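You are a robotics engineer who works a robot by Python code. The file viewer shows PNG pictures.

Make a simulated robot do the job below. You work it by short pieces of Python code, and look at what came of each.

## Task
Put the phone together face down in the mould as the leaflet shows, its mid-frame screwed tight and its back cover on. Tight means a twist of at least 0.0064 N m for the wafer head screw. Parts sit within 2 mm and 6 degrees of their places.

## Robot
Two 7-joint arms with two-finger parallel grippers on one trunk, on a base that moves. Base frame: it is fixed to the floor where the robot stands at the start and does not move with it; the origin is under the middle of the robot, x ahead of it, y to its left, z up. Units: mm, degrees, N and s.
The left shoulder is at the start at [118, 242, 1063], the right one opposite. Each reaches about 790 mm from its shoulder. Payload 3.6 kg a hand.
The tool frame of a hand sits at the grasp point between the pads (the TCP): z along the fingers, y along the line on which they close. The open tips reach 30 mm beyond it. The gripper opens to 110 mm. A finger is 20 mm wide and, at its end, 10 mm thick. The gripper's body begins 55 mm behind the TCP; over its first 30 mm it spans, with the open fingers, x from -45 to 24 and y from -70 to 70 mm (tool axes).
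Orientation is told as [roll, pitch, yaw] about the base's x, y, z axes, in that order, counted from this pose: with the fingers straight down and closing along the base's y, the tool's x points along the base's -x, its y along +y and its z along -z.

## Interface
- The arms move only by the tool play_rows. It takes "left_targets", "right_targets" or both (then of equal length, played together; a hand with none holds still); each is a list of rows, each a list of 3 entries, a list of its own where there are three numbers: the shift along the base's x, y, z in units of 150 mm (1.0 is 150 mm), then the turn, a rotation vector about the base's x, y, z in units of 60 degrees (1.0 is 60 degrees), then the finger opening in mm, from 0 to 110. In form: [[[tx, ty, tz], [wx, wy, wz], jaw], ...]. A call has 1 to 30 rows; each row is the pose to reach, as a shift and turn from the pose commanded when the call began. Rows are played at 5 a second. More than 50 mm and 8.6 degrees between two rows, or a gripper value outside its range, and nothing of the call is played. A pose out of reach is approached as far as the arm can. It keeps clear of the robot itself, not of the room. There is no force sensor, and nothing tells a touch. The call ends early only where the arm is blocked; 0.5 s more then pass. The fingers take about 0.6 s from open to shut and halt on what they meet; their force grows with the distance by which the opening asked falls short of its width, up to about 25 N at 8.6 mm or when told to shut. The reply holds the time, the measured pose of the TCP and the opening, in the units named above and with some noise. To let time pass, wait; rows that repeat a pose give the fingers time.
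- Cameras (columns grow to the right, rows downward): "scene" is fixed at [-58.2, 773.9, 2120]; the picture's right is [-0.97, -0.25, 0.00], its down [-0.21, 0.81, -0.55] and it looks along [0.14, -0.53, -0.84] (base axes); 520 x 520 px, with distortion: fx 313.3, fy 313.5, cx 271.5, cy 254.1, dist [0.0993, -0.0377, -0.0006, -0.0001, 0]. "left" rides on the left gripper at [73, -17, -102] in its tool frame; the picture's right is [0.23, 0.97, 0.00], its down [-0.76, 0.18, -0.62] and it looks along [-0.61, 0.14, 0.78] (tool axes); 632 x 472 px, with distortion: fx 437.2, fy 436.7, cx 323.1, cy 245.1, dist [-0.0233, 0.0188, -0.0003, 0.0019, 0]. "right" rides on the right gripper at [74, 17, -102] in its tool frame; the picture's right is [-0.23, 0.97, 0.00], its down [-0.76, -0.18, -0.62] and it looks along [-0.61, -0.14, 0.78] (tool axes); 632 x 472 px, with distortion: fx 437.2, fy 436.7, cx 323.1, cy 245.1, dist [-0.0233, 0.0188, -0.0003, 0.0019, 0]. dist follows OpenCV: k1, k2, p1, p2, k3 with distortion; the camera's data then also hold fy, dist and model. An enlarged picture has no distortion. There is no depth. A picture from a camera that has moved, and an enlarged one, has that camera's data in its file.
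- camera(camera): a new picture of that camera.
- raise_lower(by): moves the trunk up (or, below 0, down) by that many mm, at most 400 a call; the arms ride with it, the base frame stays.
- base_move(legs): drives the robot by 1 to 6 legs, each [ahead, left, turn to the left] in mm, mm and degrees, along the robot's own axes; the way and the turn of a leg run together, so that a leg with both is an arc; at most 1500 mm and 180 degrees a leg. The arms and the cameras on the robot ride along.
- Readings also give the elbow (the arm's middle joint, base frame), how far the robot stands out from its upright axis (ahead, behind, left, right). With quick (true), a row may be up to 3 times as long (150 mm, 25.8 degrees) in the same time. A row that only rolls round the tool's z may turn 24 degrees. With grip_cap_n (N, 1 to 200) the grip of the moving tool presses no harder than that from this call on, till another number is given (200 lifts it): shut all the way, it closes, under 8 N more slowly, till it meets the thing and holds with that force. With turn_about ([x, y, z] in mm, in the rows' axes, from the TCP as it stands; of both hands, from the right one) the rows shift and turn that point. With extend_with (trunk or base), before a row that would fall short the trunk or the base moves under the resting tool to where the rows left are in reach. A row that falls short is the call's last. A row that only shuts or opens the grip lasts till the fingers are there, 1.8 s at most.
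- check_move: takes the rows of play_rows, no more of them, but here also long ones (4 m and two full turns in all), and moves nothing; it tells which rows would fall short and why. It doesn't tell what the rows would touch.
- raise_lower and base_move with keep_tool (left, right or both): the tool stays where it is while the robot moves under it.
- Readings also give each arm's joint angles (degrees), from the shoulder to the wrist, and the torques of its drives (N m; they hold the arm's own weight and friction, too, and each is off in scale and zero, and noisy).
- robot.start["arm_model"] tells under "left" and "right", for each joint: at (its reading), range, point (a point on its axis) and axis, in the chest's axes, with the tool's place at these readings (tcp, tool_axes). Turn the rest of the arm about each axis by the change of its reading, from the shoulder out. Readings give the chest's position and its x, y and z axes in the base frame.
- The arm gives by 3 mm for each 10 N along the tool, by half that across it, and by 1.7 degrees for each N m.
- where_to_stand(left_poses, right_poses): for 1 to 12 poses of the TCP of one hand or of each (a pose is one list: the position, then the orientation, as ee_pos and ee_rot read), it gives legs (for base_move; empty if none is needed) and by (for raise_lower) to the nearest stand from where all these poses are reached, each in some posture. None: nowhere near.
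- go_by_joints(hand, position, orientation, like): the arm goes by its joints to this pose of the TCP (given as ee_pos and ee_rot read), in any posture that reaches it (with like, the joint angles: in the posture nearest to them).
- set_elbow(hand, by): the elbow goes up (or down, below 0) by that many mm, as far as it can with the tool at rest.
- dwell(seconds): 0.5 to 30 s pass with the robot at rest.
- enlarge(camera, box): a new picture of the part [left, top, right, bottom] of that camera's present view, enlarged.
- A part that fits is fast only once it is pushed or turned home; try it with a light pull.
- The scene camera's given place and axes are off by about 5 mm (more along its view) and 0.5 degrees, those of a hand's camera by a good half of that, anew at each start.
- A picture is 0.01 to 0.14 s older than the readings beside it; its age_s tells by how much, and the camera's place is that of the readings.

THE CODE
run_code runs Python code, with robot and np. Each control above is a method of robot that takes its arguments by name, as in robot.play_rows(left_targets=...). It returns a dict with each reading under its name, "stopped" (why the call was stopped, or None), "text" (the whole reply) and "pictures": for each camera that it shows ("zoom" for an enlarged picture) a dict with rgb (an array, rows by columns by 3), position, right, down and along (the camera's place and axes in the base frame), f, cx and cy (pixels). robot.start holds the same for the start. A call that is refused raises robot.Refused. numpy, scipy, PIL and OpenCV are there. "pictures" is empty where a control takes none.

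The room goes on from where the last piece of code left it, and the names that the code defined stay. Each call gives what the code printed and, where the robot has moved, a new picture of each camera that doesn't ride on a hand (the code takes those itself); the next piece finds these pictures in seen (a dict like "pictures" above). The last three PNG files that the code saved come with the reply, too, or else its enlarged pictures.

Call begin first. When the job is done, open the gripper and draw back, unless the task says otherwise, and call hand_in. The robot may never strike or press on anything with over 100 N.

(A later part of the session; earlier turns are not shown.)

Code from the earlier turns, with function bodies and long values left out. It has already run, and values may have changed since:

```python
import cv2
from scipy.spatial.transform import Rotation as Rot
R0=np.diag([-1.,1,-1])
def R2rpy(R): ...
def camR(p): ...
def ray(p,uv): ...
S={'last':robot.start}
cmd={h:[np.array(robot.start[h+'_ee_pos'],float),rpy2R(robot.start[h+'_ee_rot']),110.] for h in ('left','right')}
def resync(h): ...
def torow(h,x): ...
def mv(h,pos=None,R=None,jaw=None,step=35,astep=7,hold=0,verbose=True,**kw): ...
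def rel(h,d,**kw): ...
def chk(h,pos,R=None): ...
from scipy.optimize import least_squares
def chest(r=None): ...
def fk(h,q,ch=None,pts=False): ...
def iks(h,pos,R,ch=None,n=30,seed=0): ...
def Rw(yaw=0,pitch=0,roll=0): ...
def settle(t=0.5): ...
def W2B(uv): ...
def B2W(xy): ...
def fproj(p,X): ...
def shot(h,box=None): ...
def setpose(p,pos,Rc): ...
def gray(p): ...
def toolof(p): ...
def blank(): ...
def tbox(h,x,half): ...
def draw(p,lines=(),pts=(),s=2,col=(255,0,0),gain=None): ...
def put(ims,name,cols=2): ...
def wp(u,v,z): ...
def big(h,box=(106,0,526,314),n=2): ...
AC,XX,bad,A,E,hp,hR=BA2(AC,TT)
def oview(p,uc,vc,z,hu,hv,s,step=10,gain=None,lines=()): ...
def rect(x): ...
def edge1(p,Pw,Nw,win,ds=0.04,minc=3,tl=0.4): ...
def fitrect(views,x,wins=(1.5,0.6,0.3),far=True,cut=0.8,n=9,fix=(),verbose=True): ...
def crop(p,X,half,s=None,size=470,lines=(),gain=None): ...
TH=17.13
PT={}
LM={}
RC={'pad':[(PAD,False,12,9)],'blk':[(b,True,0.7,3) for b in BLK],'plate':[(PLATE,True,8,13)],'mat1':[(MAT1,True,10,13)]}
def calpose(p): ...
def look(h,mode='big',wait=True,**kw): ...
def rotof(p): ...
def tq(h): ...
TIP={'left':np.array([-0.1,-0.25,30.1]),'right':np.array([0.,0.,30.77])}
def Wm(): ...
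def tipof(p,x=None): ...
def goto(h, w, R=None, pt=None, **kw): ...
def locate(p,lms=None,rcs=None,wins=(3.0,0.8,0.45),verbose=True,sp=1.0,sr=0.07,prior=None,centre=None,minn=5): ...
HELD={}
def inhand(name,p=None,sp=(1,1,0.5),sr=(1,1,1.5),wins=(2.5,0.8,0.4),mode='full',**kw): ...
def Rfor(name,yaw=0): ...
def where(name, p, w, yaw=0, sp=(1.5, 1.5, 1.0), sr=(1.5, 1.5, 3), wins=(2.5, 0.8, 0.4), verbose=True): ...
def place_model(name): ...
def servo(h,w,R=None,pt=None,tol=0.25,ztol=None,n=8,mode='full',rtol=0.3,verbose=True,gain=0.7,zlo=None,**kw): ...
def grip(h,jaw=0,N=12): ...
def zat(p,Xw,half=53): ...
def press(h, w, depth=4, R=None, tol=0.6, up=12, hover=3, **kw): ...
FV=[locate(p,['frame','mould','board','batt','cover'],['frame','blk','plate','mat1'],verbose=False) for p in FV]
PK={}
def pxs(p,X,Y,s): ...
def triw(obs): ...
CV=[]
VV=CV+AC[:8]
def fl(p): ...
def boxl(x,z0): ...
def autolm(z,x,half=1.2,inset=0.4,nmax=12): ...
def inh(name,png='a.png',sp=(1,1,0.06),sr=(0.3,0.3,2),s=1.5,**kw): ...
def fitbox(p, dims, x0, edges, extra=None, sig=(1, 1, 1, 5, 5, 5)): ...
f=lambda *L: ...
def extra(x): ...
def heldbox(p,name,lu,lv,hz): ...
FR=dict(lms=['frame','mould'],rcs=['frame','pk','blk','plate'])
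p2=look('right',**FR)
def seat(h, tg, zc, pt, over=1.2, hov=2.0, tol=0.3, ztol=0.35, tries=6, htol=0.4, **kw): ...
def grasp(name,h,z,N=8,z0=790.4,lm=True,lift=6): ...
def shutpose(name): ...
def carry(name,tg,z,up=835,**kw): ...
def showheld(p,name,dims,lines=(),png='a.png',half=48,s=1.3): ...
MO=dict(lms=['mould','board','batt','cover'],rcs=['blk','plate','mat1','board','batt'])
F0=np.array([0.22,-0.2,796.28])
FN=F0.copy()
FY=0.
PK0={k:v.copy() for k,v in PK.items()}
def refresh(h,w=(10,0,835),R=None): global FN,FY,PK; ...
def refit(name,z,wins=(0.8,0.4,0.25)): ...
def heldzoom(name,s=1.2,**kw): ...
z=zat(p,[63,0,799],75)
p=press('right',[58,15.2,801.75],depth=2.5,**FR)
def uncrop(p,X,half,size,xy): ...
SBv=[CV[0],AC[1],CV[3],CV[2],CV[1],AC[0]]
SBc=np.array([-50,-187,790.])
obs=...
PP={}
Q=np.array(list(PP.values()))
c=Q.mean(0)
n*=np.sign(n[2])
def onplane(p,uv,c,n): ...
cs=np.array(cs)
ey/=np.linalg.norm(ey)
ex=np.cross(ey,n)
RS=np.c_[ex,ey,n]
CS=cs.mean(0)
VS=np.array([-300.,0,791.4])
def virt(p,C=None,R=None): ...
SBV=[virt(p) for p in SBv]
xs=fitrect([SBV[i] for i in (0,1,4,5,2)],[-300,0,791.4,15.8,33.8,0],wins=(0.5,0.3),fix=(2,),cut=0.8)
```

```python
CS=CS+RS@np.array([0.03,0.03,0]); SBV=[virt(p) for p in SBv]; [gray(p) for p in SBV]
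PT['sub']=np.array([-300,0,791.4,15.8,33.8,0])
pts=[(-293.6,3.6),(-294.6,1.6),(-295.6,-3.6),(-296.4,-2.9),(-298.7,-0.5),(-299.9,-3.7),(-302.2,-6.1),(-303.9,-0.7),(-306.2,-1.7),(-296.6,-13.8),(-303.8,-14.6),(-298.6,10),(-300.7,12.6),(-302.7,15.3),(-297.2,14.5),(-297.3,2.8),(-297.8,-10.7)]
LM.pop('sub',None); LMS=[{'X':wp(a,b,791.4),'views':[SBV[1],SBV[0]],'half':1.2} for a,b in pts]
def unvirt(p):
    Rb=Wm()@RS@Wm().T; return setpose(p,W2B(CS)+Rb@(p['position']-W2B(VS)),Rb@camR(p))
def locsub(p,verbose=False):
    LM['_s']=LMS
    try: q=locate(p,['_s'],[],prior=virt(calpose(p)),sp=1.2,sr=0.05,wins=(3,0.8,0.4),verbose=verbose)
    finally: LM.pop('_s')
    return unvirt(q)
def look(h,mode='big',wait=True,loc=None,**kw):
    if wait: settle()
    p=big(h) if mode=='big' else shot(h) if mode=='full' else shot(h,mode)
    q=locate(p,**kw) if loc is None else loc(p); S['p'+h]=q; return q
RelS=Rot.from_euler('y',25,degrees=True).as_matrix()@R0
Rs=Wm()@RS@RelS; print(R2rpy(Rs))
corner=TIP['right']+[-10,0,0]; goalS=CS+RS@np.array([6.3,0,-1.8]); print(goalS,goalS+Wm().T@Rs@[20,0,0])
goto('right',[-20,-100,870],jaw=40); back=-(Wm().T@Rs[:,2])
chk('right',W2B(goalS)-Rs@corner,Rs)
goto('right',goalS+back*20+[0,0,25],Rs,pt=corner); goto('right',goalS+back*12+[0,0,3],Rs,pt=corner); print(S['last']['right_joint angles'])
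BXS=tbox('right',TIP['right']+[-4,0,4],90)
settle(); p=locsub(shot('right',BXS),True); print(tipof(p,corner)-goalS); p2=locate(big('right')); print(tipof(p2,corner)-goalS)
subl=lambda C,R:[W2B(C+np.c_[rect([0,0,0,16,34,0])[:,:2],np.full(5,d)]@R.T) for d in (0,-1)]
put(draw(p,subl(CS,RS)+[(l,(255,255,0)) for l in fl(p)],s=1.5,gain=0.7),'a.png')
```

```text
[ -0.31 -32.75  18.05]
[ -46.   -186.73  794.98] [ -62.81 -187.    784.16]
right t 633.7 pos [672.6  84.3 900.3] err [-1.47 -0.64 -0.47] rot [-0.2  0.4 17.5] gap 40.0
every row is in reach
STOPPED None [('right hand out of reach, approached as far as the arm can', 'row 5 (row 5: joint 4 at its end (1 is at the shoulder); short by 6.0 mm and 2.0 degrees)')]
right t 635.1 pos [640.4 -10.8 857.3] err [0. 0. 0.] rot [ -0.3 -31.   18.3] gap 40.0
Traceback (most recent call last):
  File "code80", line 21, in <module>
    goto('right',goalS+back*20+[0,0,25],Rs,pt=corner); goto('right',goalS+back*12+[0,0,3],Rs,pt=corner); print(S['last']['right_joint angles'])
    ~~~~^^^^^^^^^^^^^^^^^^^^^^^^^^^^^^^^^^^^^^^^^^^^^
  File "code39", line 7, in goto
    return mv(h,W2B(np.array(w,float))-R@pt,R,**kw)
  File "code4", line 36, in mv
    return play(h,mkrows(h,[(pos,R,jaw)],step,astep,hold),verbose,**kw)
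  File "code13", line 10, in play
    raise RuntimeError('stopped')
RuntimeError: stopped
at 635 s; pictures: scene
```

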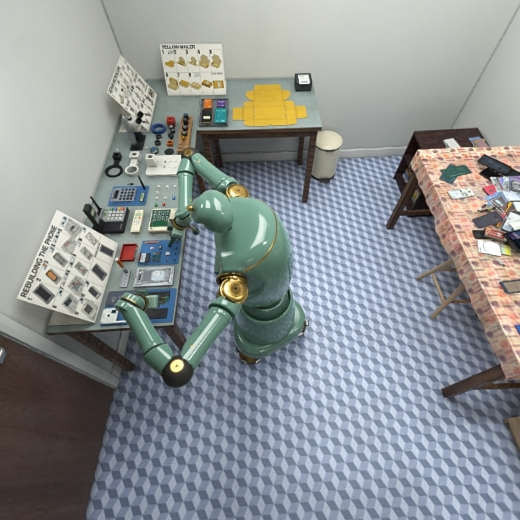

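```python
def trunk(by):
    S['last']=robot.raise_lower(by=by); settle(); resync('left'); resync('right'); r=S['last']; print(r['chest position'],r['left_joint angles'],r['right_joint angles'],r['trunk travel left (down, up)'])
trunk(50)
chk('right',W2B(goalS+back*12+[0,0,3])-Rs@corner,Rs)
goto('right',goalS+back*12+[0,0,20],Rs,pt=corner,step=15); goto('right',goalS+back*12+[0,0,3],Rs,pt=corner,step=10); print(S['last']['right_joint angles'])
BXS=tbox('right',TIP['right']+[-4,0,4],90)
settle(); p=locsub(shot('right',BXS),True); print(tipof(p,corner)-goalS); p2=locate(big('right')); print(tipof(p2,corner)-goalS)
subl=lambda C,R:[W2B(C+np.c_[rect([0,0,0,16,34,0])[:,:2],np.full(5,d)]@R.T) for d in (0,-1)]
put(draw(p,subl(CS,RS)+[(l,(255,255,0)) for l in fl(p)],s=1.5,gain=0.7),'a.png')
```

```text
[234.1, 65.0, 1117.2] [94.8, 62.4, -70.9, 116.5, -98.3, 92.6, 117.8] [114.3, 49.7, -112.5, 139.3, -154.1, 90.6, -112.7] [-231.0, 532.0]
right hand would fall short: row 1 (row 1: joint 3, 5 at its end (1 is at the shoulder); short by 7.0 mm and 0.0 degrees; another posture of the arm reaches the last pose; with extend_with the robot looks for a place from which the rows are in reach)
right t 638.2 pos [643.1 -14.8 845.4] err [-1.4   0.54 -0.55] rot [  0.1 -33.   17.4] gap 40.0
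STOPPED None [('right hand out of reach, approached as far as the arm can', 'row 2 (row 2: joint 3, 5 at its end (1 is at the shoulder); short by 10.0 mm and 0.0 degrees)')]
right t 639.1 pos [645.  -12.9 838.8] err [0. 0. 0.] rot [ -0.4 -32.3  17.6] gap 40.0
Traceback (most recent call last):
  File "code81", line 5, in <module>
    goto('right',goalS+back*12+[0,0,20],Rs,pt=corner,step=15); goto('right',goalS+back*12+[0,0,3],Rs,pt=corner,step=10); print(S['last']['right_joint angles'])
                                                               ~~~~^^^^^^^^^^^^^^^^^^^^^^^^^^^^^^^^^^^^^^^^^^^^^^^^^^^^
  File "code39", line 7, in goto
    return mv(h,W2B(np.array(w,float))-R@pt,R,**kw)
  File "code4", line 36, in mv
    return play(h,mkrows(h,[(pos,R,jaw)],step,astep,hold),verbose,**kw)
  File "code13", line 10, in play
    raise RuntimeError('stopped')
RuntimeError: stopped
at 639 s; pictures: scene
```

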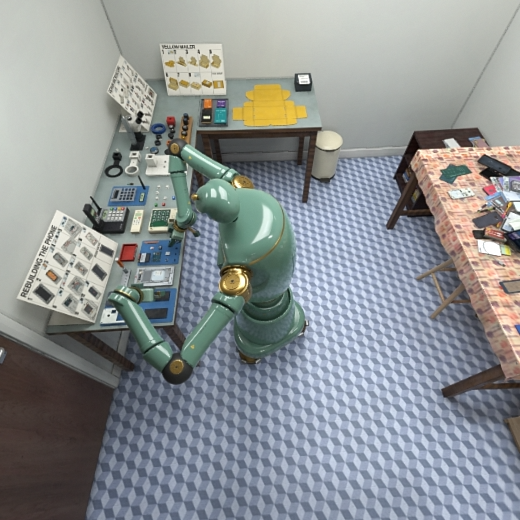

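```python
print(S['last']['right_joint angles'],S['last']['right_elbow'])
Pg=W2B(goalS)-Rs@corner; c,C=chest()
for h in ('right','left'):
  for d in (0,80):
    for q in iks(h,Pg,Rs,ch=(c-Wm()@[d,0,0],C),n=10): print(h,d,q.round(0),B2W(fk(h,q,(c-Wm()@[d,0,0],C),pts=True)[2][3]).round(0))
chk('right',Pg,Rs); blank()
```

```text
[127.8, 31.3, -146.3, 135.5, -163.3, 67.4, -75.8] [606.3, -236.2, 1207.9]
right 0 [  33.   38.  -42.  132.   58. -116.   91.] [-328. -413.  880.]
right 0 [ 100.   48. -118.  132.   57.  -84.  123.] [-212. -452. 1088.]
right 0 [ 13.  -3. -10. 132. 130. 125. 139.] [-403. -210.  801.]
right 0 [  15.    8.  -16.  132.   44. -126.   60.] [-392. -269.  804.]
right 80 [  50.   38.  -51.  116.   60. -104.   86.] [-348. -410.  916.]
right 80 [ 26.  -5.  -6. 116. 134. 119. 141.] [-415. -202.  817.]
right 80 [  33.   19.  -26.  116.   51. -117.   68.] [-389. -324.  840.]
right 80 [ 101.   43. -115.  116. -159.   73. -111.] [-273. -432. 1095.]
left 0 [  70.  -22.  -85.   71.   62. -118.  129.] [-188.  101.  964.]
right hand would fall short: row 1 (row 1: joint 3, 5 at its end (1 is at the shoulder); short by 18.0 mm and 1.0 degrees; another posture of the arm reaches the last pose; with extend_with the robot looks for a place from which the rows are in reach)
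at 639 s; pictures: scene, z.png
```

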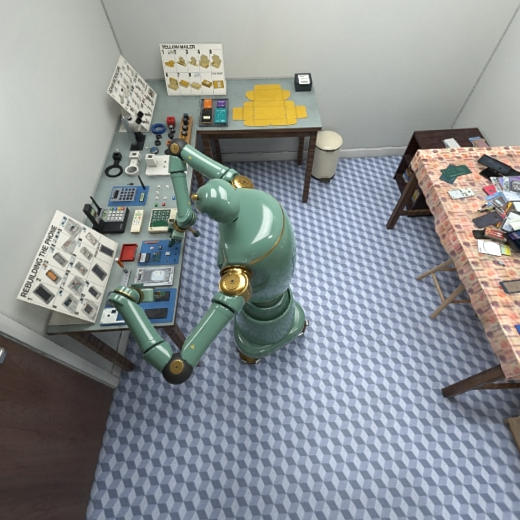

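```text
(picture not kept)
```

```python
rel('right',[0,0,25],step=12); mv('right',wp(-50,-200,920),Rw(0)); mv('right',wp(-80,-220,1010),Rw(0))
r=robot.go_by_joints(hand='right',position=wp(-80,-220,1000).tolist(),orientation=[0,0,TH],like=[95,40,-75,120,110,-110,115]); S['last']=r; settle(); resync('right'); print(r['stopped'],r['right_joint angles'],r['right_elbow'])
x=(W2B(goalS+back*12+[0,0,25])-Rs@corner,Rs,40); y=(Pg,Rs,40); z_=(wp(-70,-7,830),Rw(0,25),40)
print(robot.check_move(right_targets=[torow('right',a) for a in (x,y,x,z_)])['text']); blank()
```

```text
right t 640.2 pos [646.7 -13.5 864.1] err [ 1.7 -0.6  0.3] rot [ -0.4 -32.3  17.8] gap 40.0
right t 641.6 pos [675.6 -20.3 920.3] err [ 1.55 -0.46  0.3 ] rot [ 0.5  0.  17.2] gap 40.0
right t 642.6 pos [ 651.7  -46.1 1011.8] err [0.43 1.69 1.8 ] rot [ 0.5 -0.1 17.3] gap 40.0
None [109.4, 51.9, -83.7, 117.6, 141.4, -122.0, 107.0] [581.0, -323.7, 1144.3]
every row is in reach
at 649 s; pictures: scene, z.png
```

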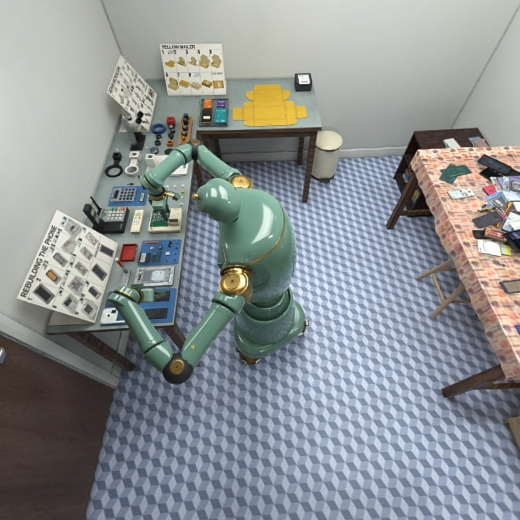

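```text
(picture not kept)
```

```python
goto('right',goalS+back*12+[0,0,50],Rs,pt=corner,step=25); goto('right',goalS+back*12+[0,0,5],Rs,pt=corner,step=12); print(S['last']['right_joint angles'],B2W(S['last']['right_elbow']))
BXS=tbox('right',TIP['right']+[-4,0,4],90)
settle(); p=locsub(shot('right',BXS),True); print(tipof(p,corner)-goalS); p2=locate(big('right'),sp=2,sr=0.15); print(tipof(p2,corner)-goalS)
subl=lambda C,R:[W2B(C+np.c_[rect([0,0,0,16,34,0])[:,:2],np.full(5,d)]@R.T) for d in (0,-1)]
put(draw(p,subl(CS,RS)+[(l,(255,255,0)) for l in fl(p)],s=1.5,gain=0.7),'a.png')
```

```text
right t 650.6 pos [643.2 -14.7 875.4] err [-1.3   0.64 -0.55] rot [  0.1 -32.9  17.8] gap 40.0
right t 651.7 pos [644.  -14.8 829.1] err [-0.5   0.54 -1.85] rot [ -0.1 -32.8  17.8] gap 40.0
[72.6, 52.5, -85.9, 135.0, 61.7, -100.4, 113.0] [-254.91 -468.1  1009.7 ]
  loc lm 17 edge 0 med 0.007 corr [ 1.9   1.27  1.14  0.01 -0.01  0.01] sd [0.15 0.16 0.48 0.05 0.05 0.05]
[-6.81  0.68 15.11]
  loc lm 0 edge 33 med 0.086 corr [ 3.58 -1.2  -1.63 -0.07 -0.05  0.18] sd [0.3  0.18 0.22 0.03 0.03 0.04]
[-3.18 -1.47 11.38]
at 652 s; pictures: scene, a.png
```

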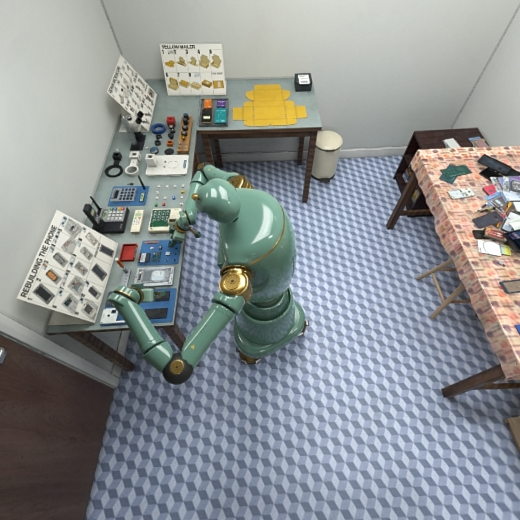

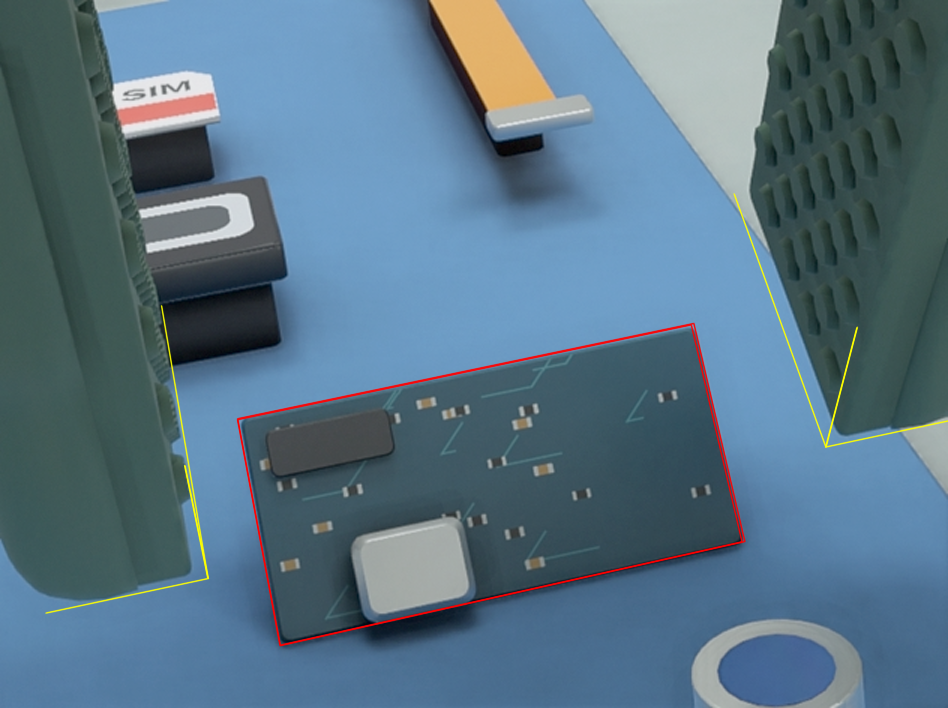

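```python
def locsub(p,verbose=False):
    LM['_s']=LMS
    try: q=locate(p,['_s'],[],prior=virt(calpose(p)),sp=5,sr=0.05,wins=(3,0.8,0.4),verbose=verbose)
    finally: LM.pop('_s')
    return unvirt(q)
def seat(h,tg,zc,pt,over=1.2,hov=2.0,tol=0.3,ztol=0.35,tries=6,htol=0.4,mode='full',**kw):
    tol2=np.broadcast_to(tol,2)
    for k in range(tries):
        p=servo(h,[tg[0],tg[1],zc+hov],None,pt=pt,tol=htol,ztol=0.6,n=8,verbose=False,mode=mode,**kw); t=tipof(p,pt)
        rel(h,Wm()@np.r_[(np.array(tg)-t[:2])*0.6,zc-over-t[2]],verbose=False); p=look(h,mode,verbose=False,**kw); t2=tipof(p,pt)
        if t2[2]>zc+0.12:
            rel(h,Wm()@np.r_[(np.array(tg)-t2[:2])*0.6,-0.7],verbose=False); p=look(h,mode,verbose=False,**kw); t2=tipof(p,pt)
        e=t2-np.r_[tg[:2],zc]; ok=np.hypot(*(e[:2]/tol2))<1 and e[2]<ztol
        print(' try',k,'hover err',t-np.r_[tg[:2],zc],'down err',e,'tips z %.2f'%tipof(p)[2],tq(h)[:3],'OK' if ok else '')
        p['done']=ok
        if ok: return p
        if k<tries-1: rel(h,[0,0,hov+over+0.3],verbose=False)
    return p
goalS=CS+RS@np.array([5.24,0,-1.8]); lowc=TIP['right']+[10,0,0]; gl=goalS+Wm().T@Rs@[20,0,0]; print(gl)
mv('right',jaw=38.5,verbose=False)
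p=servo('right',gl+back*5+[0,0,1],Rs,pt=lowc,tol=0.7,ztol=0.8,mode=BXS,loc=locsub)
p=seat('right',gl[:2],783.3,lowc,hov=1.8,over=0.8,tol=(0.35,0.4),ztol=0.6,mode=BXS,loc=locsub)
print('corner in board frame',RS.T@(tipof(p,corner)-CS)); put(draw(p,subl(CS,RS)+[(l,(255,255,0)) for l in fl(p)],s=1.3,gain=0.7),'a.png')
```

```text
[ -63.38 -187.01  783.27]
servo right it 1 at [ -66.1  -187.52  788.16] err [-0.02 -0.5  -0.31] rot err [-0.26 -0.01 -0.07] sd [0.15 0.15 0.49] OK
 try 0 hover err [-0.11 -0.26  1.8 ] down err [-0.54  0.87 -0.02] tips z 788.71 [8.5  2.75 4.89] 
 try 1 hover err [-0.09 -0.17  1.21] down err [ 0.41 -0.17  0.05] tips z 788.76 [9.02 2.66 5.31] 
 try 2 hover err [0.08 0.06 1.94] down err [0.57 0.06 0.02] tips z 788.75 [8.   2.69 4.38] 
 try 3 hover err [-0.04  0.26  1.64] down err [-0.55  0.3  -0.04] tips z 788.67 [8.4  2.7  5.08] 
 try 4 hover err [-0.02 -0.33  1.84] down err [ 0.73  0.67 -0.04] tips z 788.68 [9.06 3.34 5.26] 
 try 5 hover err [0.32 0.15 1.73] down err [-0.27  0.15 -0.05] tips z 788.68 [8.47 2.57 4.84] OK
corner in board frame [ 5.1   0.14 -1.55]
at 688 s; pictures: scene, a.png
```

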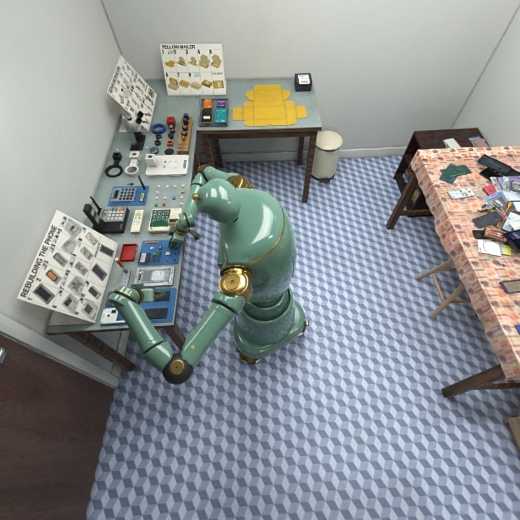

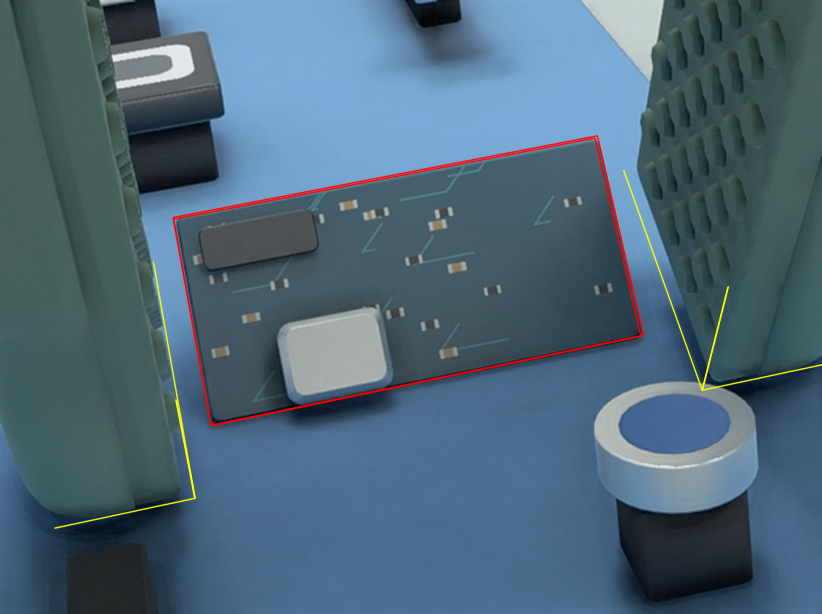

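```python
grip('right',0,8)
pg=look('right',BXS,loc=locsub); print('shut: corner in board frame',RS.T@(tipof(pg,corner)-CS))
rel('right',Wm()@[-2,0,8],step=3,verbose=False)
HELD['sub']={'LM':LMS,'RC':[],'pg':virt(pg),'c':VS-[0,0,1.0],'h':'right','A':Wm(),'box':BXS}
def subhand():
    q=inhand('sub',mode=BXS,sp=(3,3,3),sr=(10,5,5),wins=(2.5,0.8,0.4)); H=HELD['sub']
    print('corner in board frame',H['Rt'].T@(corner-H['pt']),'tool in board',Rot.from_matrix(H['Rt'].T@R0.T).as_rotvec(degrees=True)); return q
q=subhand(); put(draw(q,boxl(PT['sub'],790.4)+[(l,(255,255,0)) for l in fl(q)],s=1.3,gain=0.7),'a.png')
```

```text
gap 33.5
shut: corner in board frame [ 4.67 -0.07 -1.77]
  loc lm 17 edge 0 med 0.012 corr [ 0.24 -0.07 -0.57 -1.04 -7.22  0.11] sd [0.17 0.12 0.67 1.78 1.83 0.3 ]
sub in tool [-5.03  0.12  0.8 ] tilt [-0.95 17.77 -0.18]
corner in board frame [ 4.97 -0.14 -0.75] tool in board [-0.95 17.77 -0.18]
at 691 s; pictures: scene, a.png
```

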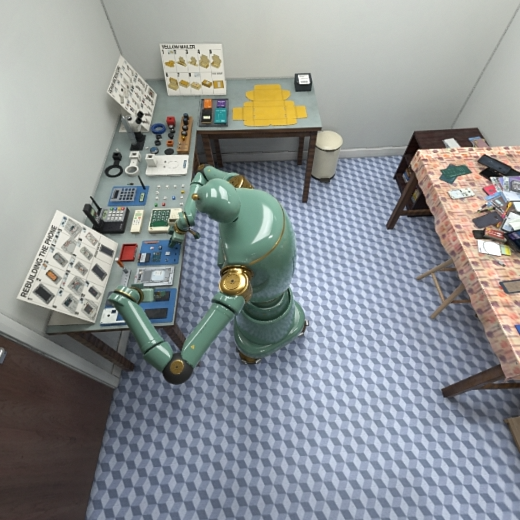

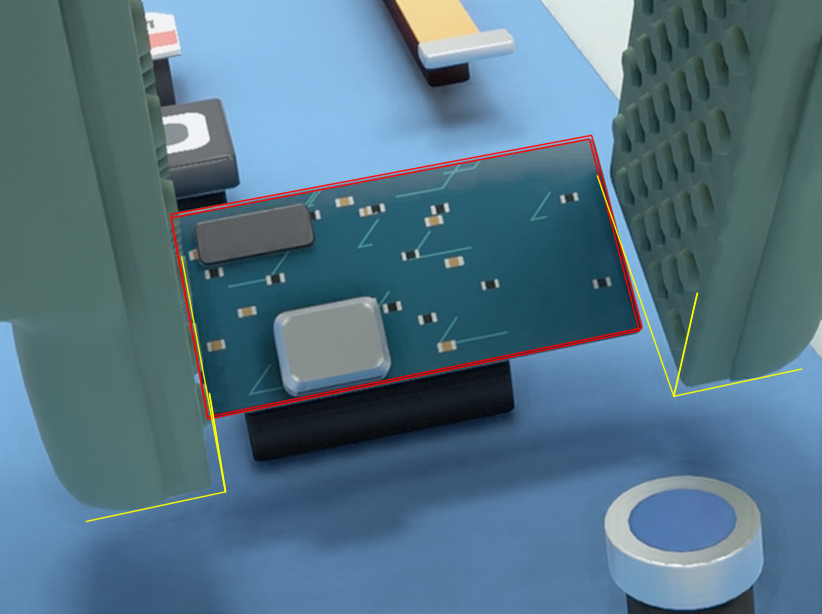

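```python
HELD['sub']['pg']=q; q=subhand(); HELD['sub']['pg']=q; H=HELD['sub']
goto('right',[-55,-187,835],pt=H['pt'],step=12,verbose=False)
goto('right',[-55,-110,845],Rfor('sub'),pt=H['pt'],step=12,astep=4)
goto('right',[-59.8,-7,830],Rfor('sub'),pt=H['pt'],step=15)
q=subhand(); H['pg']=q; q=subhand(); H['pg']=q; print(S['last']['right_joint angles'])
p=look('right',sp=2,sr=0.1,**MO); c,rv=where('frame',p,FN,yaw=FY,sp=(.5,.5,.05),sr=(.05,.05,.4),wins=(1.2,0.5,0.3))
put(draw(p,[W2B(rect(PK['sub']))]+[(l,(0,255,0)) for l in heldbox(p,'sub',16,34,1)],s=0.8,gain=0.8),'a.png')
```

```text
loc lm 17 edge 0 med 0.006 corr [ 0.04 -0.02 -0.12 -0.11 -1.    0.01] sd [0.17 0.1  0.65 1.67 1.7  0.39]
sub in tool [-4.96  0.13  0.7 ] tilt [-1.06 16.78 -0.19]
corner in board frame [ 5.03 -0.15 -0.78] tool in board [-1.06 16.78 -0.19]
right t 695.5 pos [647.3  66.1 876.2] err [-0.16 -0.51 -0.15] rot [-0.8 17.1 16.9] gap 33.5
right t 697.4 pos [613.9 163.3 860.8] err [ 1.36 -0.33 -0.55] rot [-1.  16.9 16.8] gap 33.5
  loc lm 16 edge 0 med 0.005 corr [ 0.03 -0.01 -0.05 -0.26 -0.03 -0.05] sd [0.17 0.11 0.66 1.7  1.69 0.41]
sub in tool [-4.92  0.15  0.66] tilt [-1.31 16.75 -0.28]
corner in board frame [ 5.06 -0.17 -0.83] tool in board [-1.31 16.75 -0.28]
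  loc lm 16 edge 0 med 0.004 corr [ 0.   -0.   -0.   -0.02 -0.01 -0.  ] sd [0.17 0.11 0.66 1.7  1.69 0.41]
sub in tool [-4.92  0.15  0.66] tilt [-1.33 16.74 -0.28]
corner in board frame [ 5.06 -0.17 -0.83] tool in board [-1.33 16.74 -0.28]
[92.5, 9.8, -89.0, 81.2, 134.4, -115.8, 108.9]
  loc lm 9 edge 35 med 0.017 corr [0.5  0.   0.54 0.04 0.01 0.05] sd [0.26 0.21 0.12 0.06 0.08 0.02]
  loc lm 27 edge 6 med 0.008 corr [-0.12 -0.32 -0.   -0.   -0.   -0.11] sd [0.04 0.04 0.05 0.05 0.05 0.09]
frame lies at [  0.04   0.17 796.28] rot [ 0.    0.   -0.01]
at 699 s; pictures: scene, a.png
```

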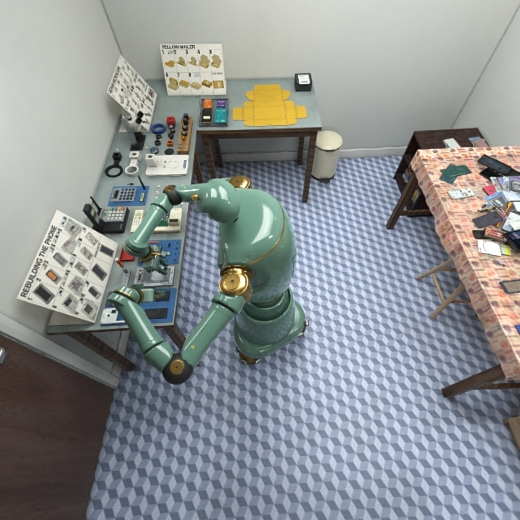

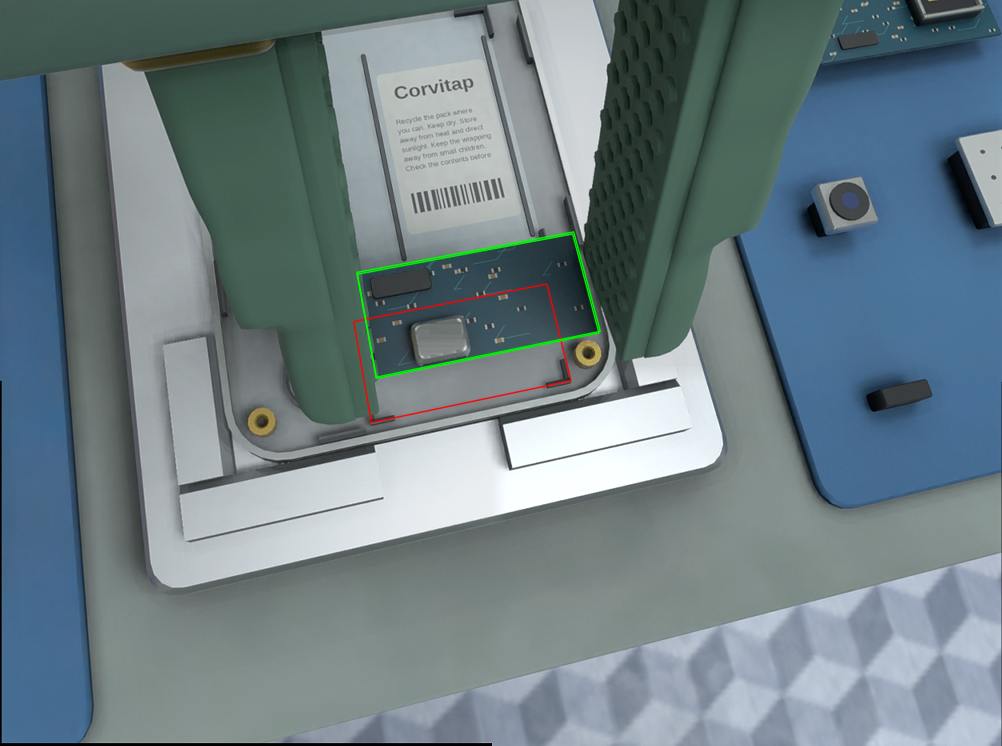

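```python
def setframe(c,rv):
    global FN,FY,PK
    FN=np.r_[c[:2],796.28]; FY=rv[2]; Rz=Rot.from_euler('z',FY,degrees=True).as_matrix(); HELD['frame']['now']=(W2B(FN),Rz); place_model('frame')
    for k,v in PK0.items(): PK[k]=np.r_[FN+Rz@(v[:3]-F0),v[3:5],FY]
    RC['pk']=[]
setframe(c,rv); tg=PK['sub'][:2]; print(tg); pt=H['pt']
Rp=Wm()@Rot.from_euler('x',1.2,degrees=True).as_matrix()@Wm().T@Rfor('sub'); print(R2rpy(Rp))
goto('right',[tg[0],tg[1],810],Rp,pt=pt,step=10,verbose=False)
p=servo('right',[tg[0],tg[1],803.5],Rp,pt=pt,tol=0.6,ztol=0.8,**FR)
p=seat('right',tg,800.3,pt,hov=1.7,over=0.7,tol=0.25,ztol=0.45,tries=8,**FR); print(rotof(p))
q=subhand(); showheld(p,'sub',(16,34,1),[rect(PK['sub'])],half=85,s=1.6)
```

```text
[-59.82  -6.67]
[-0.16 16.74 17.  ]
servo right it 3 at [-60.09  -6.44 803.44] err [-0.27  0.23 -0.06] rot err [-0.04  0.06 -0.28] sd [0.15 0.19 0.11] OK
 try 0 hover err [ 0.75 -0.5   1.3 ] down err [ 0.53 -0.18 -0.2 ] tips z 802.15 [14.09 -0.71  5.83] 
 try 1 hover err [0.1  0.21 2.11] down err [-0.29  0.42 -0.22] tips z 802.14 [14.2  -0.79  5.97] 
 try 2 hover err [ 0.18 -0.21  2.13] down err [ 0.27 -0.86 -0.14] tips z 802.22 [14.69 -1.01  6.25] 
 try 3 hover err [-0.04 -0.11  1.88] down err [-0.37  1.02 -0.21] tips z 802.13 [14.43 -0.42  6.31] 
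 try 4 hover err [0.12 0.25 1.59] down err [-0.4  -0.58  0.08] tips z 802.44 [15.11 -1.19  6.63] 
 try 5 hover err [-0.35 -0.15  2.18] down err [ 0.37 -0.1  -0.2 ] tips z 802.15 [14.2  -0.75  5.92] 
 try 6 hover err [-0.04 -0.15  1.92] down err [-0.87  0.16 -0.47] tips z 801.88 [14.94 -1.07  6.48] 
 try 7 hover err [-0.03  0.17  1.72] down err [ 0.6   0.31 -0.12] tips z 802.23 [14.39 -0.63  6.11] 
[-0.16 16.74 -0.39]
  loc lm 16 edge 0 med 0.005 corr [ 0.   -0.   -0.01 -0.04  0.05 -0.02] sd [0.17 0.11 0.67 1.7  1.69 0.41]
sub in tool [-4.91  0.15  0.65] tilt [-1.37 16.79 -0.32]
corner in board frame [ 5.06 -0.18 -0.85] tool in board [-1.37 16.79 -0.32]
at 738 s; pictures: scene, a.png
```

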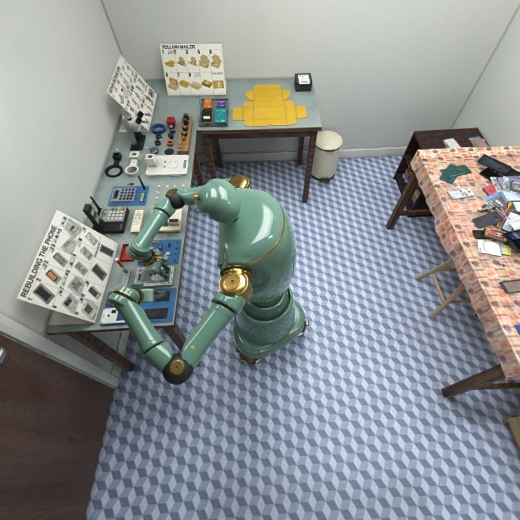

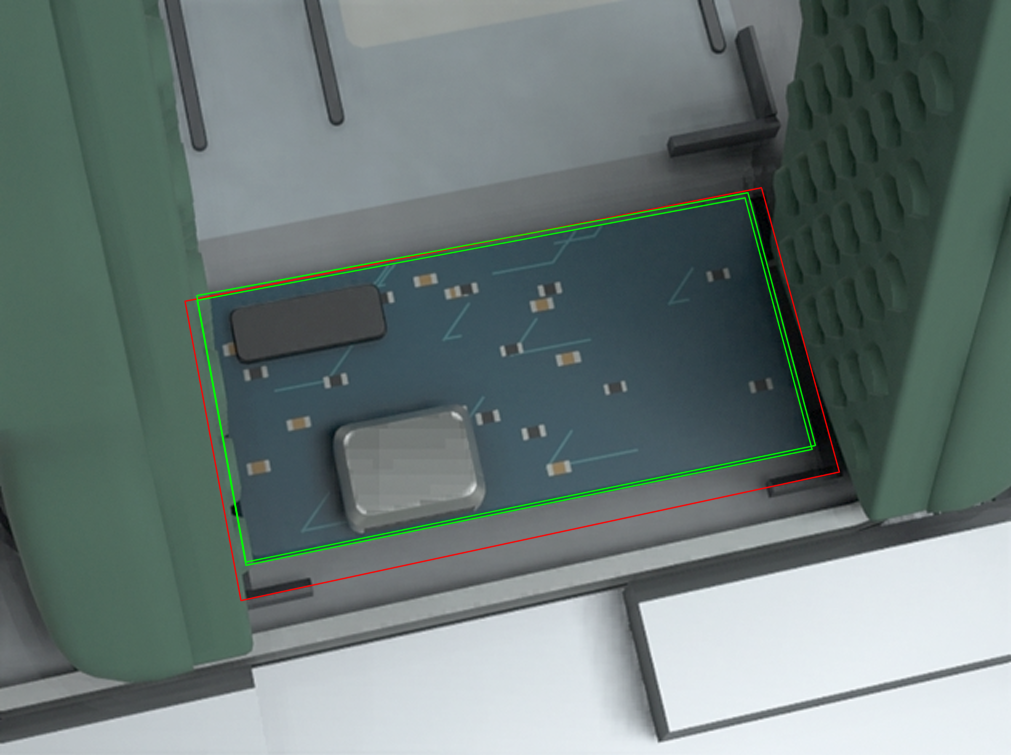

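```python
def locF(p,verbose=False):
    q=locate(p,verbose=verbose,sp=1.5,**MO)
    if not q['ok']: return locate(p,verbose=verbose,sp=1.5,**FR)
    return locate(p,FRM_L,FRM_R,prior=q,centre=FN,sp=np.array([.4,.4,max(0.08,q['sd'][2])]),sr=np.array([.04,.04,.2]),wins=(1.0,0.5,0.3),verbose=verbose,minn=3)
FRM_L=['frame']; FRM_R=['frame']
def slide(h,tg,zc,pt,tol=0.22,ztol=0.25,n=25,mode='full',loc=None,gain=0.7,**kw):
    tol2=np.broadcast_to(tol,2); zc0=cmd[h][0][2]
    for i in range(n):
        p=look(h,mode,verbose=False,loc=loc,**kw); e=tipof(p,pt)-np.r_[tg[:2],zc]; ok=np.hypot(*(e[:2]/tol2))<1 and e[2]<ztol
        if ok or i==n-1: break
        d=-e[:2]*gain
        if np.linalg.norm(d)<0.25: d*=0.25/np.linalg.norm(d)
        dz=-min(e[2],0.5) if e[2]>ztol else (0.25 if e[2]<0.1 else 0)
        rel(h,Wm()@np.r_[d,dz],verbose=False)
    print('slide it',i,'err',e,'cmd dz %.2f'%(cmd[h][0][2]-zc0),'tips z %.2f'%tipof(p)[2],tq(h)[:3],'OK' if ok else 'NOT OK'); p['done']=ok; return p
p=locF(shot('right'),True); print(tipof(p,pt))
mv('right',None,Rot.from_euler('z',0.25,degrees=True).as_matrix()@cmd['right'][1],verbose=False)
p=slide('right',tg,800.1,pt,tol=0.22,loc=locF); print(rotof(p),H['Rt'].T@toolof(p)[1].T@Wm()[:,1])
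showheld(p,'sub',(16,34,1),[rect(PK['sub'])],half=85,s=1.6)
```

```text
loc lm 8 edge 28 med 0.040 corr [ 0.96 -0.51  0.29 -0.   -0.02  0.04] sd [0.17 0.18 0.12 0.06 0.06 0.03]
  loc lm 18 edge 5 med 0.026 corr [ 0.15 -0.    0.04  0.    0.    0.01] sd [0.06 0.05 0.1  0.04 0.04 0.09]
[-59.11  -6.38 800.03]
slide it 2 err [ 0.14  0.03 -0.12] cmd dz 0.50 tips z 802.03 [13.51 -0.54  5.34] OK
[-0.04 16.78 -0.34] [-0.    1.   -0.02]
at 741 s; pictures: scene, a.png
```

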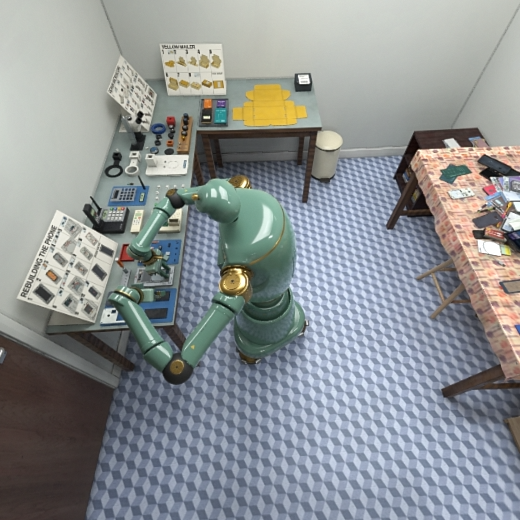

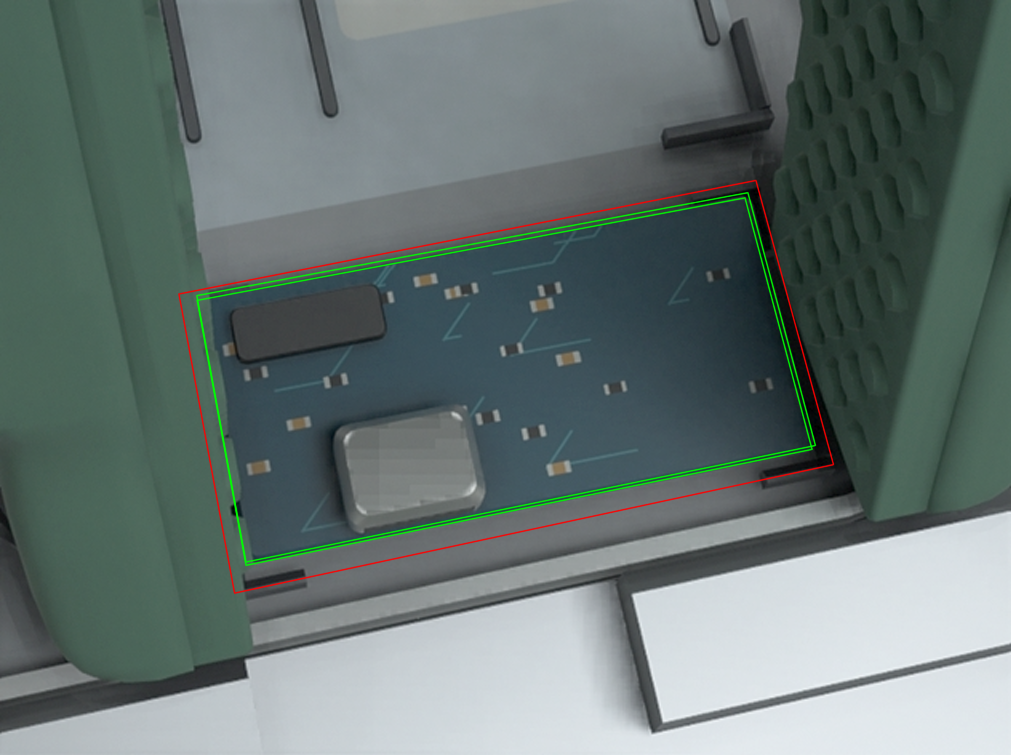

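```python
mv('right',jaw=38,verbose=False); settle(); rel('right',[0,0,14],step=5,verbose=False); mv('right',jaw=70,verbose=False); goto('right',[-60,-7,822],Rw(0,5),verbose=False)
p=look('right',loc=locF); z=zat(p,[tg[0],tg[1],799],80); where('sub',z,[tg[0],tg[1],797.55],sp=(1.5,1.5,2),sr=(8,8,4))
put(draw(z,[W2B(rect(PK['sub']))]+[(W2B(rect([tg[0],tg[1],798.55,16,34,0])),(0,255,0))],s=1.6,gain=0.7),'a.png')
```

```text
loc lm 17 edge 0 med 0.005 corr [ 0.43  0.01 -0.35 -0.22 -0.   -0.43] sd [0.22 0.08 0.58 1.29 1.31 0.45]
sub lies at [-60.25  -6.68 797.9 ] rot [0.22 0.   0.43]
at 745 s; pictures: scene, a.png
```

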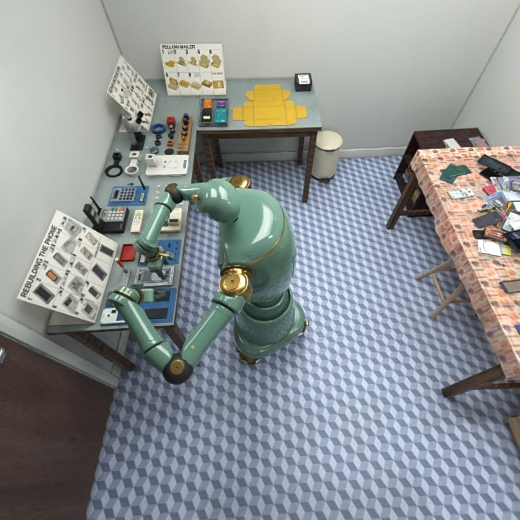

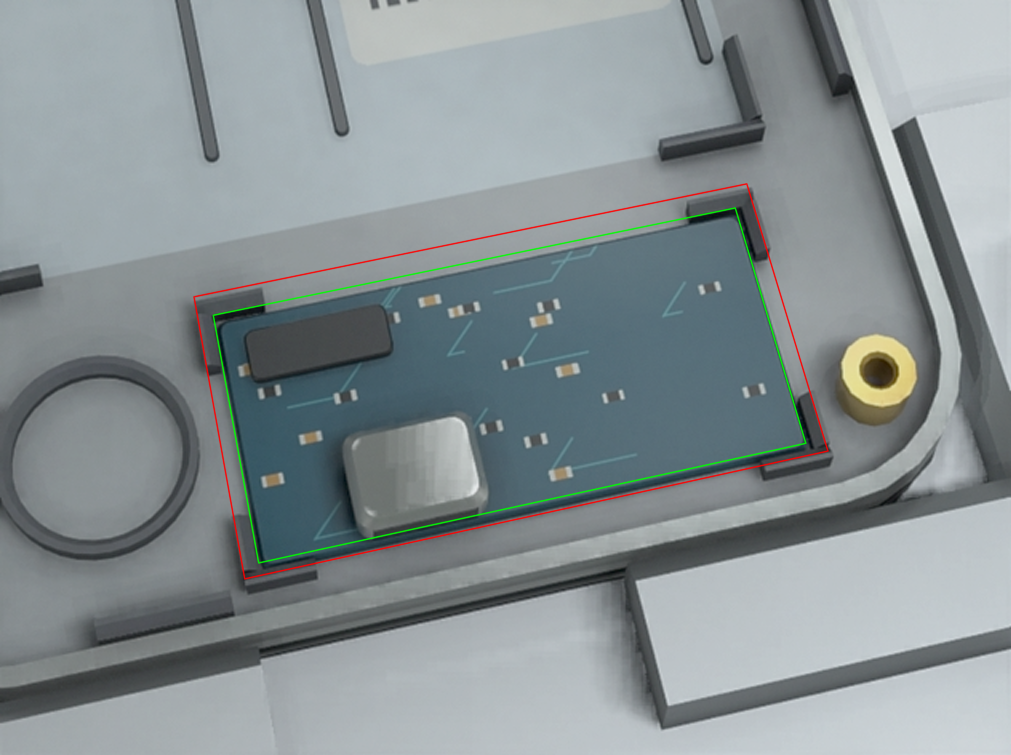

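```python
def circ(x,n=24):
    a=np.linspace(0,2*np.pi,n+1); return np.c_[x[0]+x[3]*np.cos(a),x[1]+x[3]*np.sin(a),np.full(n+1,x[2])]
def fitcirc(views,x,wins=(1.0,0.5,0.25),far=False,n=24,fix=(),verbose=True):
    x=np.array(x,float); free=[i for i in range(4) if i not in fix]
    for w in wins:
        PP=circ(x,n)[:-1]; NN=(PP-x[:3])/x[3]; C=[];Q=[]
        for p in views:
            cw=B2W(p['position'])
            for q,nn in zip(PP,NN):
                if far and np.dot(nn,cw-q)*far>0: continue
                d=edge1(p,q,nn,w,tl=min(0.3,x[3]/10))
                if d is not None: C.append(cw);Q.append(q+d*nn)
        if len(C)<5: print('few'); return x
        C=np.array(C);Q=np.array(Q);x0=x.copy()
        def err(y):
            xx=x0.copy(); xx[free]=y; Z=C+(Q-C)*((xx[2]-C[:,2:])/(Q[:,2:]-C[:,2:])); return np.linalg.norm(Z[:,:2]-xx[:2],axis=1)-xx[3]
        y=least_squares(lambda y:np.r_[err(y),0.01*(y-x0[free])],x0[free],loss='cauchy',f_scale=max(0.04,w/6)).x; e=err(y); x[free]=y
    if verbose: print(x,'n',len(C),'med %.3f'%np.median(abs(e)))
    return x
mv('right',jaw=0,verbose=False,grip_cap_n=12); goto('right',[-59,-2,815],Rw(0),verbose=False)
p=press('right',[-59,-2,801.2],depth=2.5,**FR)
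VB=fitcirc(VV,[-83.2,-198.3,793.4,3.4],wins=(1.2,0.6,0.3)); VO=fitcirc(VV,[VB[0],VB[1],VB[2],5],far=1,wins=(0.5,0.3))
RING=fitcirc(FV,[-58.8,18.35,799,6.1],far=1,wins=(0.5,0.3)); RIN=fitcirc(FV,[-58.8,18.35,797.55,5.2],far=1,wins=(0.3,0.2))
BOS=[]
for su,sv in ((1,1),(1,-1),(-1,1),(-1,-1)): BOS.append(fitcirc(FV,[0.22+su*65.5,-0.2+sv*29.5,801.7,2.3],far=1,wins=(0.7,0.4,0.2)))
PK0['ring']=np.r_[RING[:3],12.2,12.2,0]
put([crop(CV[k],VB[:3],9,lines=[circ(VB),circ([VB[0],VB[1],790.4,5])],size=400,gain=0.7) for k in (1,2)]+[crop(FV[k],[-61,22,799],13,lines=[circ(RING),circ(BOS[2])],size=400,gain=0.7) for k in (3,4)],'a.png',4)
```

```text
servo right it 2 at [-59.22  -1.93 803.91] err [-0.22  0.07 -0.29] rot err [0. 0. 0.] sd [0.13 0.17 0.12] OK
pressed at [-58.78  -1.65 801.15] dtorque [-1.1   0.05 -0.91]
[ -83.25 -198.19  793.93    3.44] n 216 med 0.043
[ -83.28 -198.21  794.09    4.75] n 109 med 0.072
[-58.91  18.34 798.92   6.19] n 37 med 0.011
[-58.92  18.33 797.74   5.18] n 37 med 0.013
[ 65.94  29.02 802.75   1.85] n 14 med 0.022
[ 65.07 -30.23 802.98   2.22] n 20 med 0.012
[-65.56  29.87 801.85   1.83] n 15 med 0.043
[-64.55 -29.74 802.06   2.28] n 22 med 0.014
at 753 s; pictures: scene, a.png
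```

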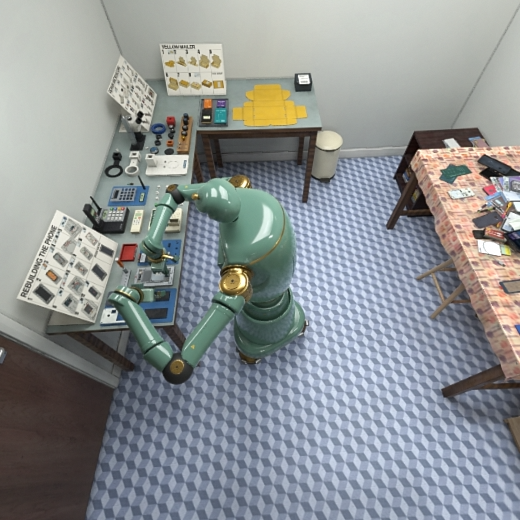

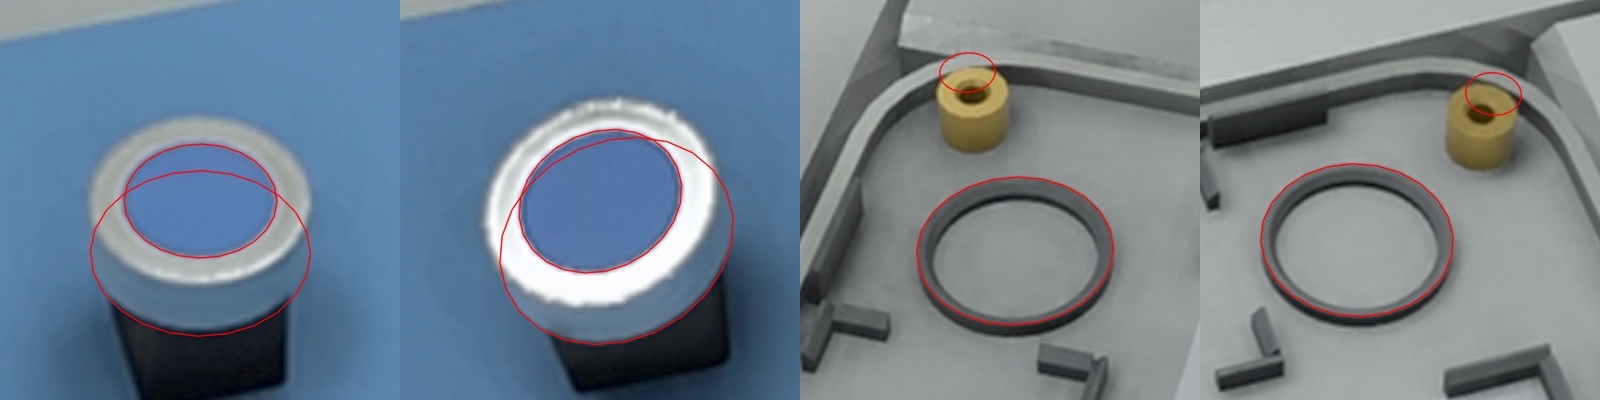

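```python
BOS=[]
for su,sv in ((1,1),(1,-1),(-1,1),(-1,-1)): BOS.append(fitcirc(FV,[0.22+su*65.4,-0.1+sv*29.4,800.9,2.3],far=1,wins=(0.5,0.3,0.2),fix=(3,)))
PT['vib']=np.array([VB[0],VB[1],793.93,10,10,0]); LM.pop('vib',None)
p=refresh('right',(-25,0,835),Rw(0))
Rv=Rw(0,-10); cl=TIP['right']+[7.3,0,0]   # point of the tips' edge that meets the motor's side
goto('right',[VB[0],VB[1],840],Rv,pt=cl,jaw=14)
servo('right',[VB[0],VB[1],800],Rv,pt=cl,tol=0.8,ztol=1.5,n=4)
p=servo('right',[VB[0],VB[1],792.0],None,pt=cl,tol=(0.6,0.35),ztol=0.3,n=25,gain=0.6)
z=zat(p,VB[:3]); put([draw(z,[W2B(circ(VB))]+[(l,(255,255,0)) for l in fl(p)],s=1.0,gain=0.7)]+[cv2.resize(crop(FV[k],[-63,26,799],9,lines=[circ(BOS[2])],size=472,gain=0.7),(632,472)) for k in (3,)],'a.png')
```

```text
[ 65.1   28.68 801.73   2.3 ] n 18 med 0.017
[ 65.33 -29.31 801.12   2.3 ] n 25 med 0.010
[-64.92  28.85 801.12   2.3 ] n 35 med 0.021
[-64.91 -29.27 801.14   2.3 ] n 36 med 0.032
  loc lm 29 edge 72 med 0.014 corr [0.41 1.13 0.03 0.03 0.05 0.05] sd [0.1  0.09 0.1  0.02 0.03 0.01]
  loc lm 32 edge 55 med 0.021 corr [ 0.17 -0.02 -0.02 -0.01  0.06  0.03] sd [0.03 0.02 0.04 0.04 0.03 0.03]
frame lies at [ -0.13   0.19 796.3 ] rot [ 0.01 -0.06 -0.03]
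right t 756.5 pos [645.1 -25.3 873.5] err [0.88 1.83 1.8 ] rot [ 0.3 -9.9 17.2] gap 78.0
servo right it 4 at [ -83.33 -198.33  799.88] err [-0.08 -0.15 -0.12] rot err [-0.15  0.27  0.36] sd [0.14 0.16 0.15] not within tol
servo right it 19 at [ -83.02 -198.3   792.11] err [ 0.23 -0.12  0.11] rot err [0. 0. 0.] sd [0.15 0.17 0.17] OK
at 781 s; pictures: scene, a.png
```

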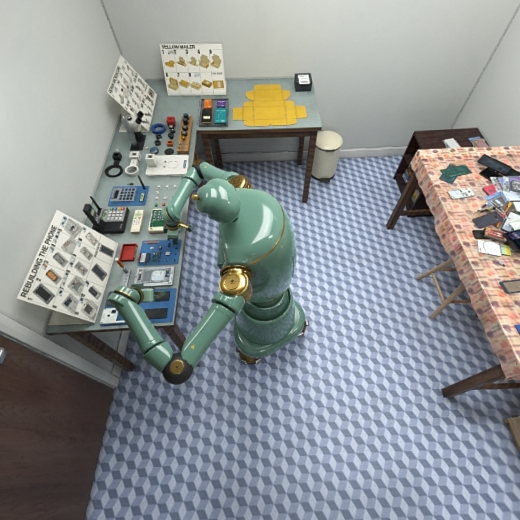

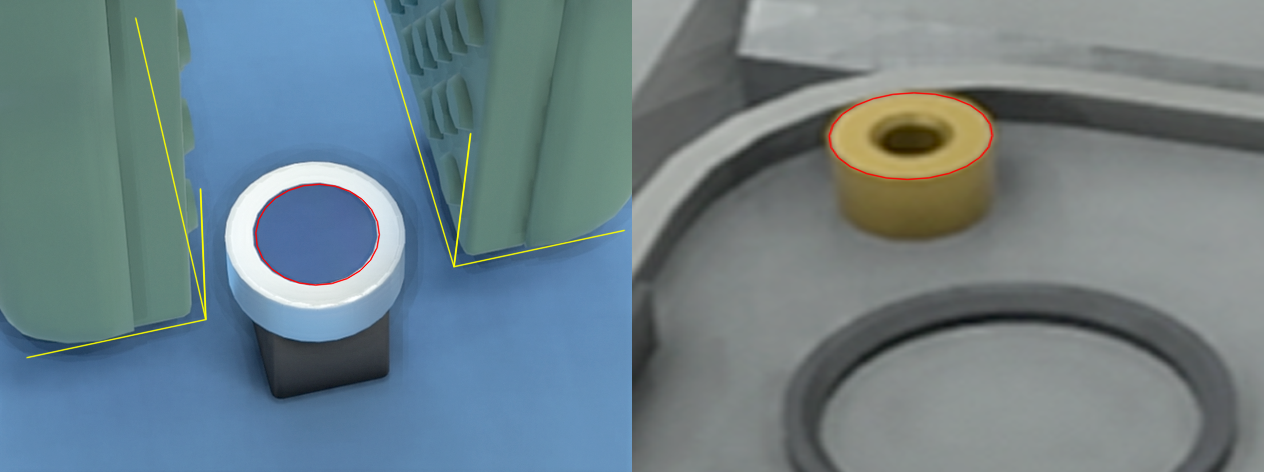

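```python
p=grasp('vib','right',z,z0=790.5); pt=shutpose('vib'); settle(); H=HELD['vib']
zz,im=heldzoom('vib'); v2=fitcirc([zz],VB,fix=(2,3)); 
put([H['im0'],draw(zz,[W2B(circ(VB))],s=1.2,gain=0.7)],'a.png')
```

```text
gap 0.0
tips when shut [ -76.79 -197.89  794.93] part [ -83.25 -198.19  793.93]
vib [ 7.12 -0.24  3.28]
[ -83.63 -199.13  793.93    3.44] n 5 med 0.018
at 784 s; pictures: scene, a.png
```

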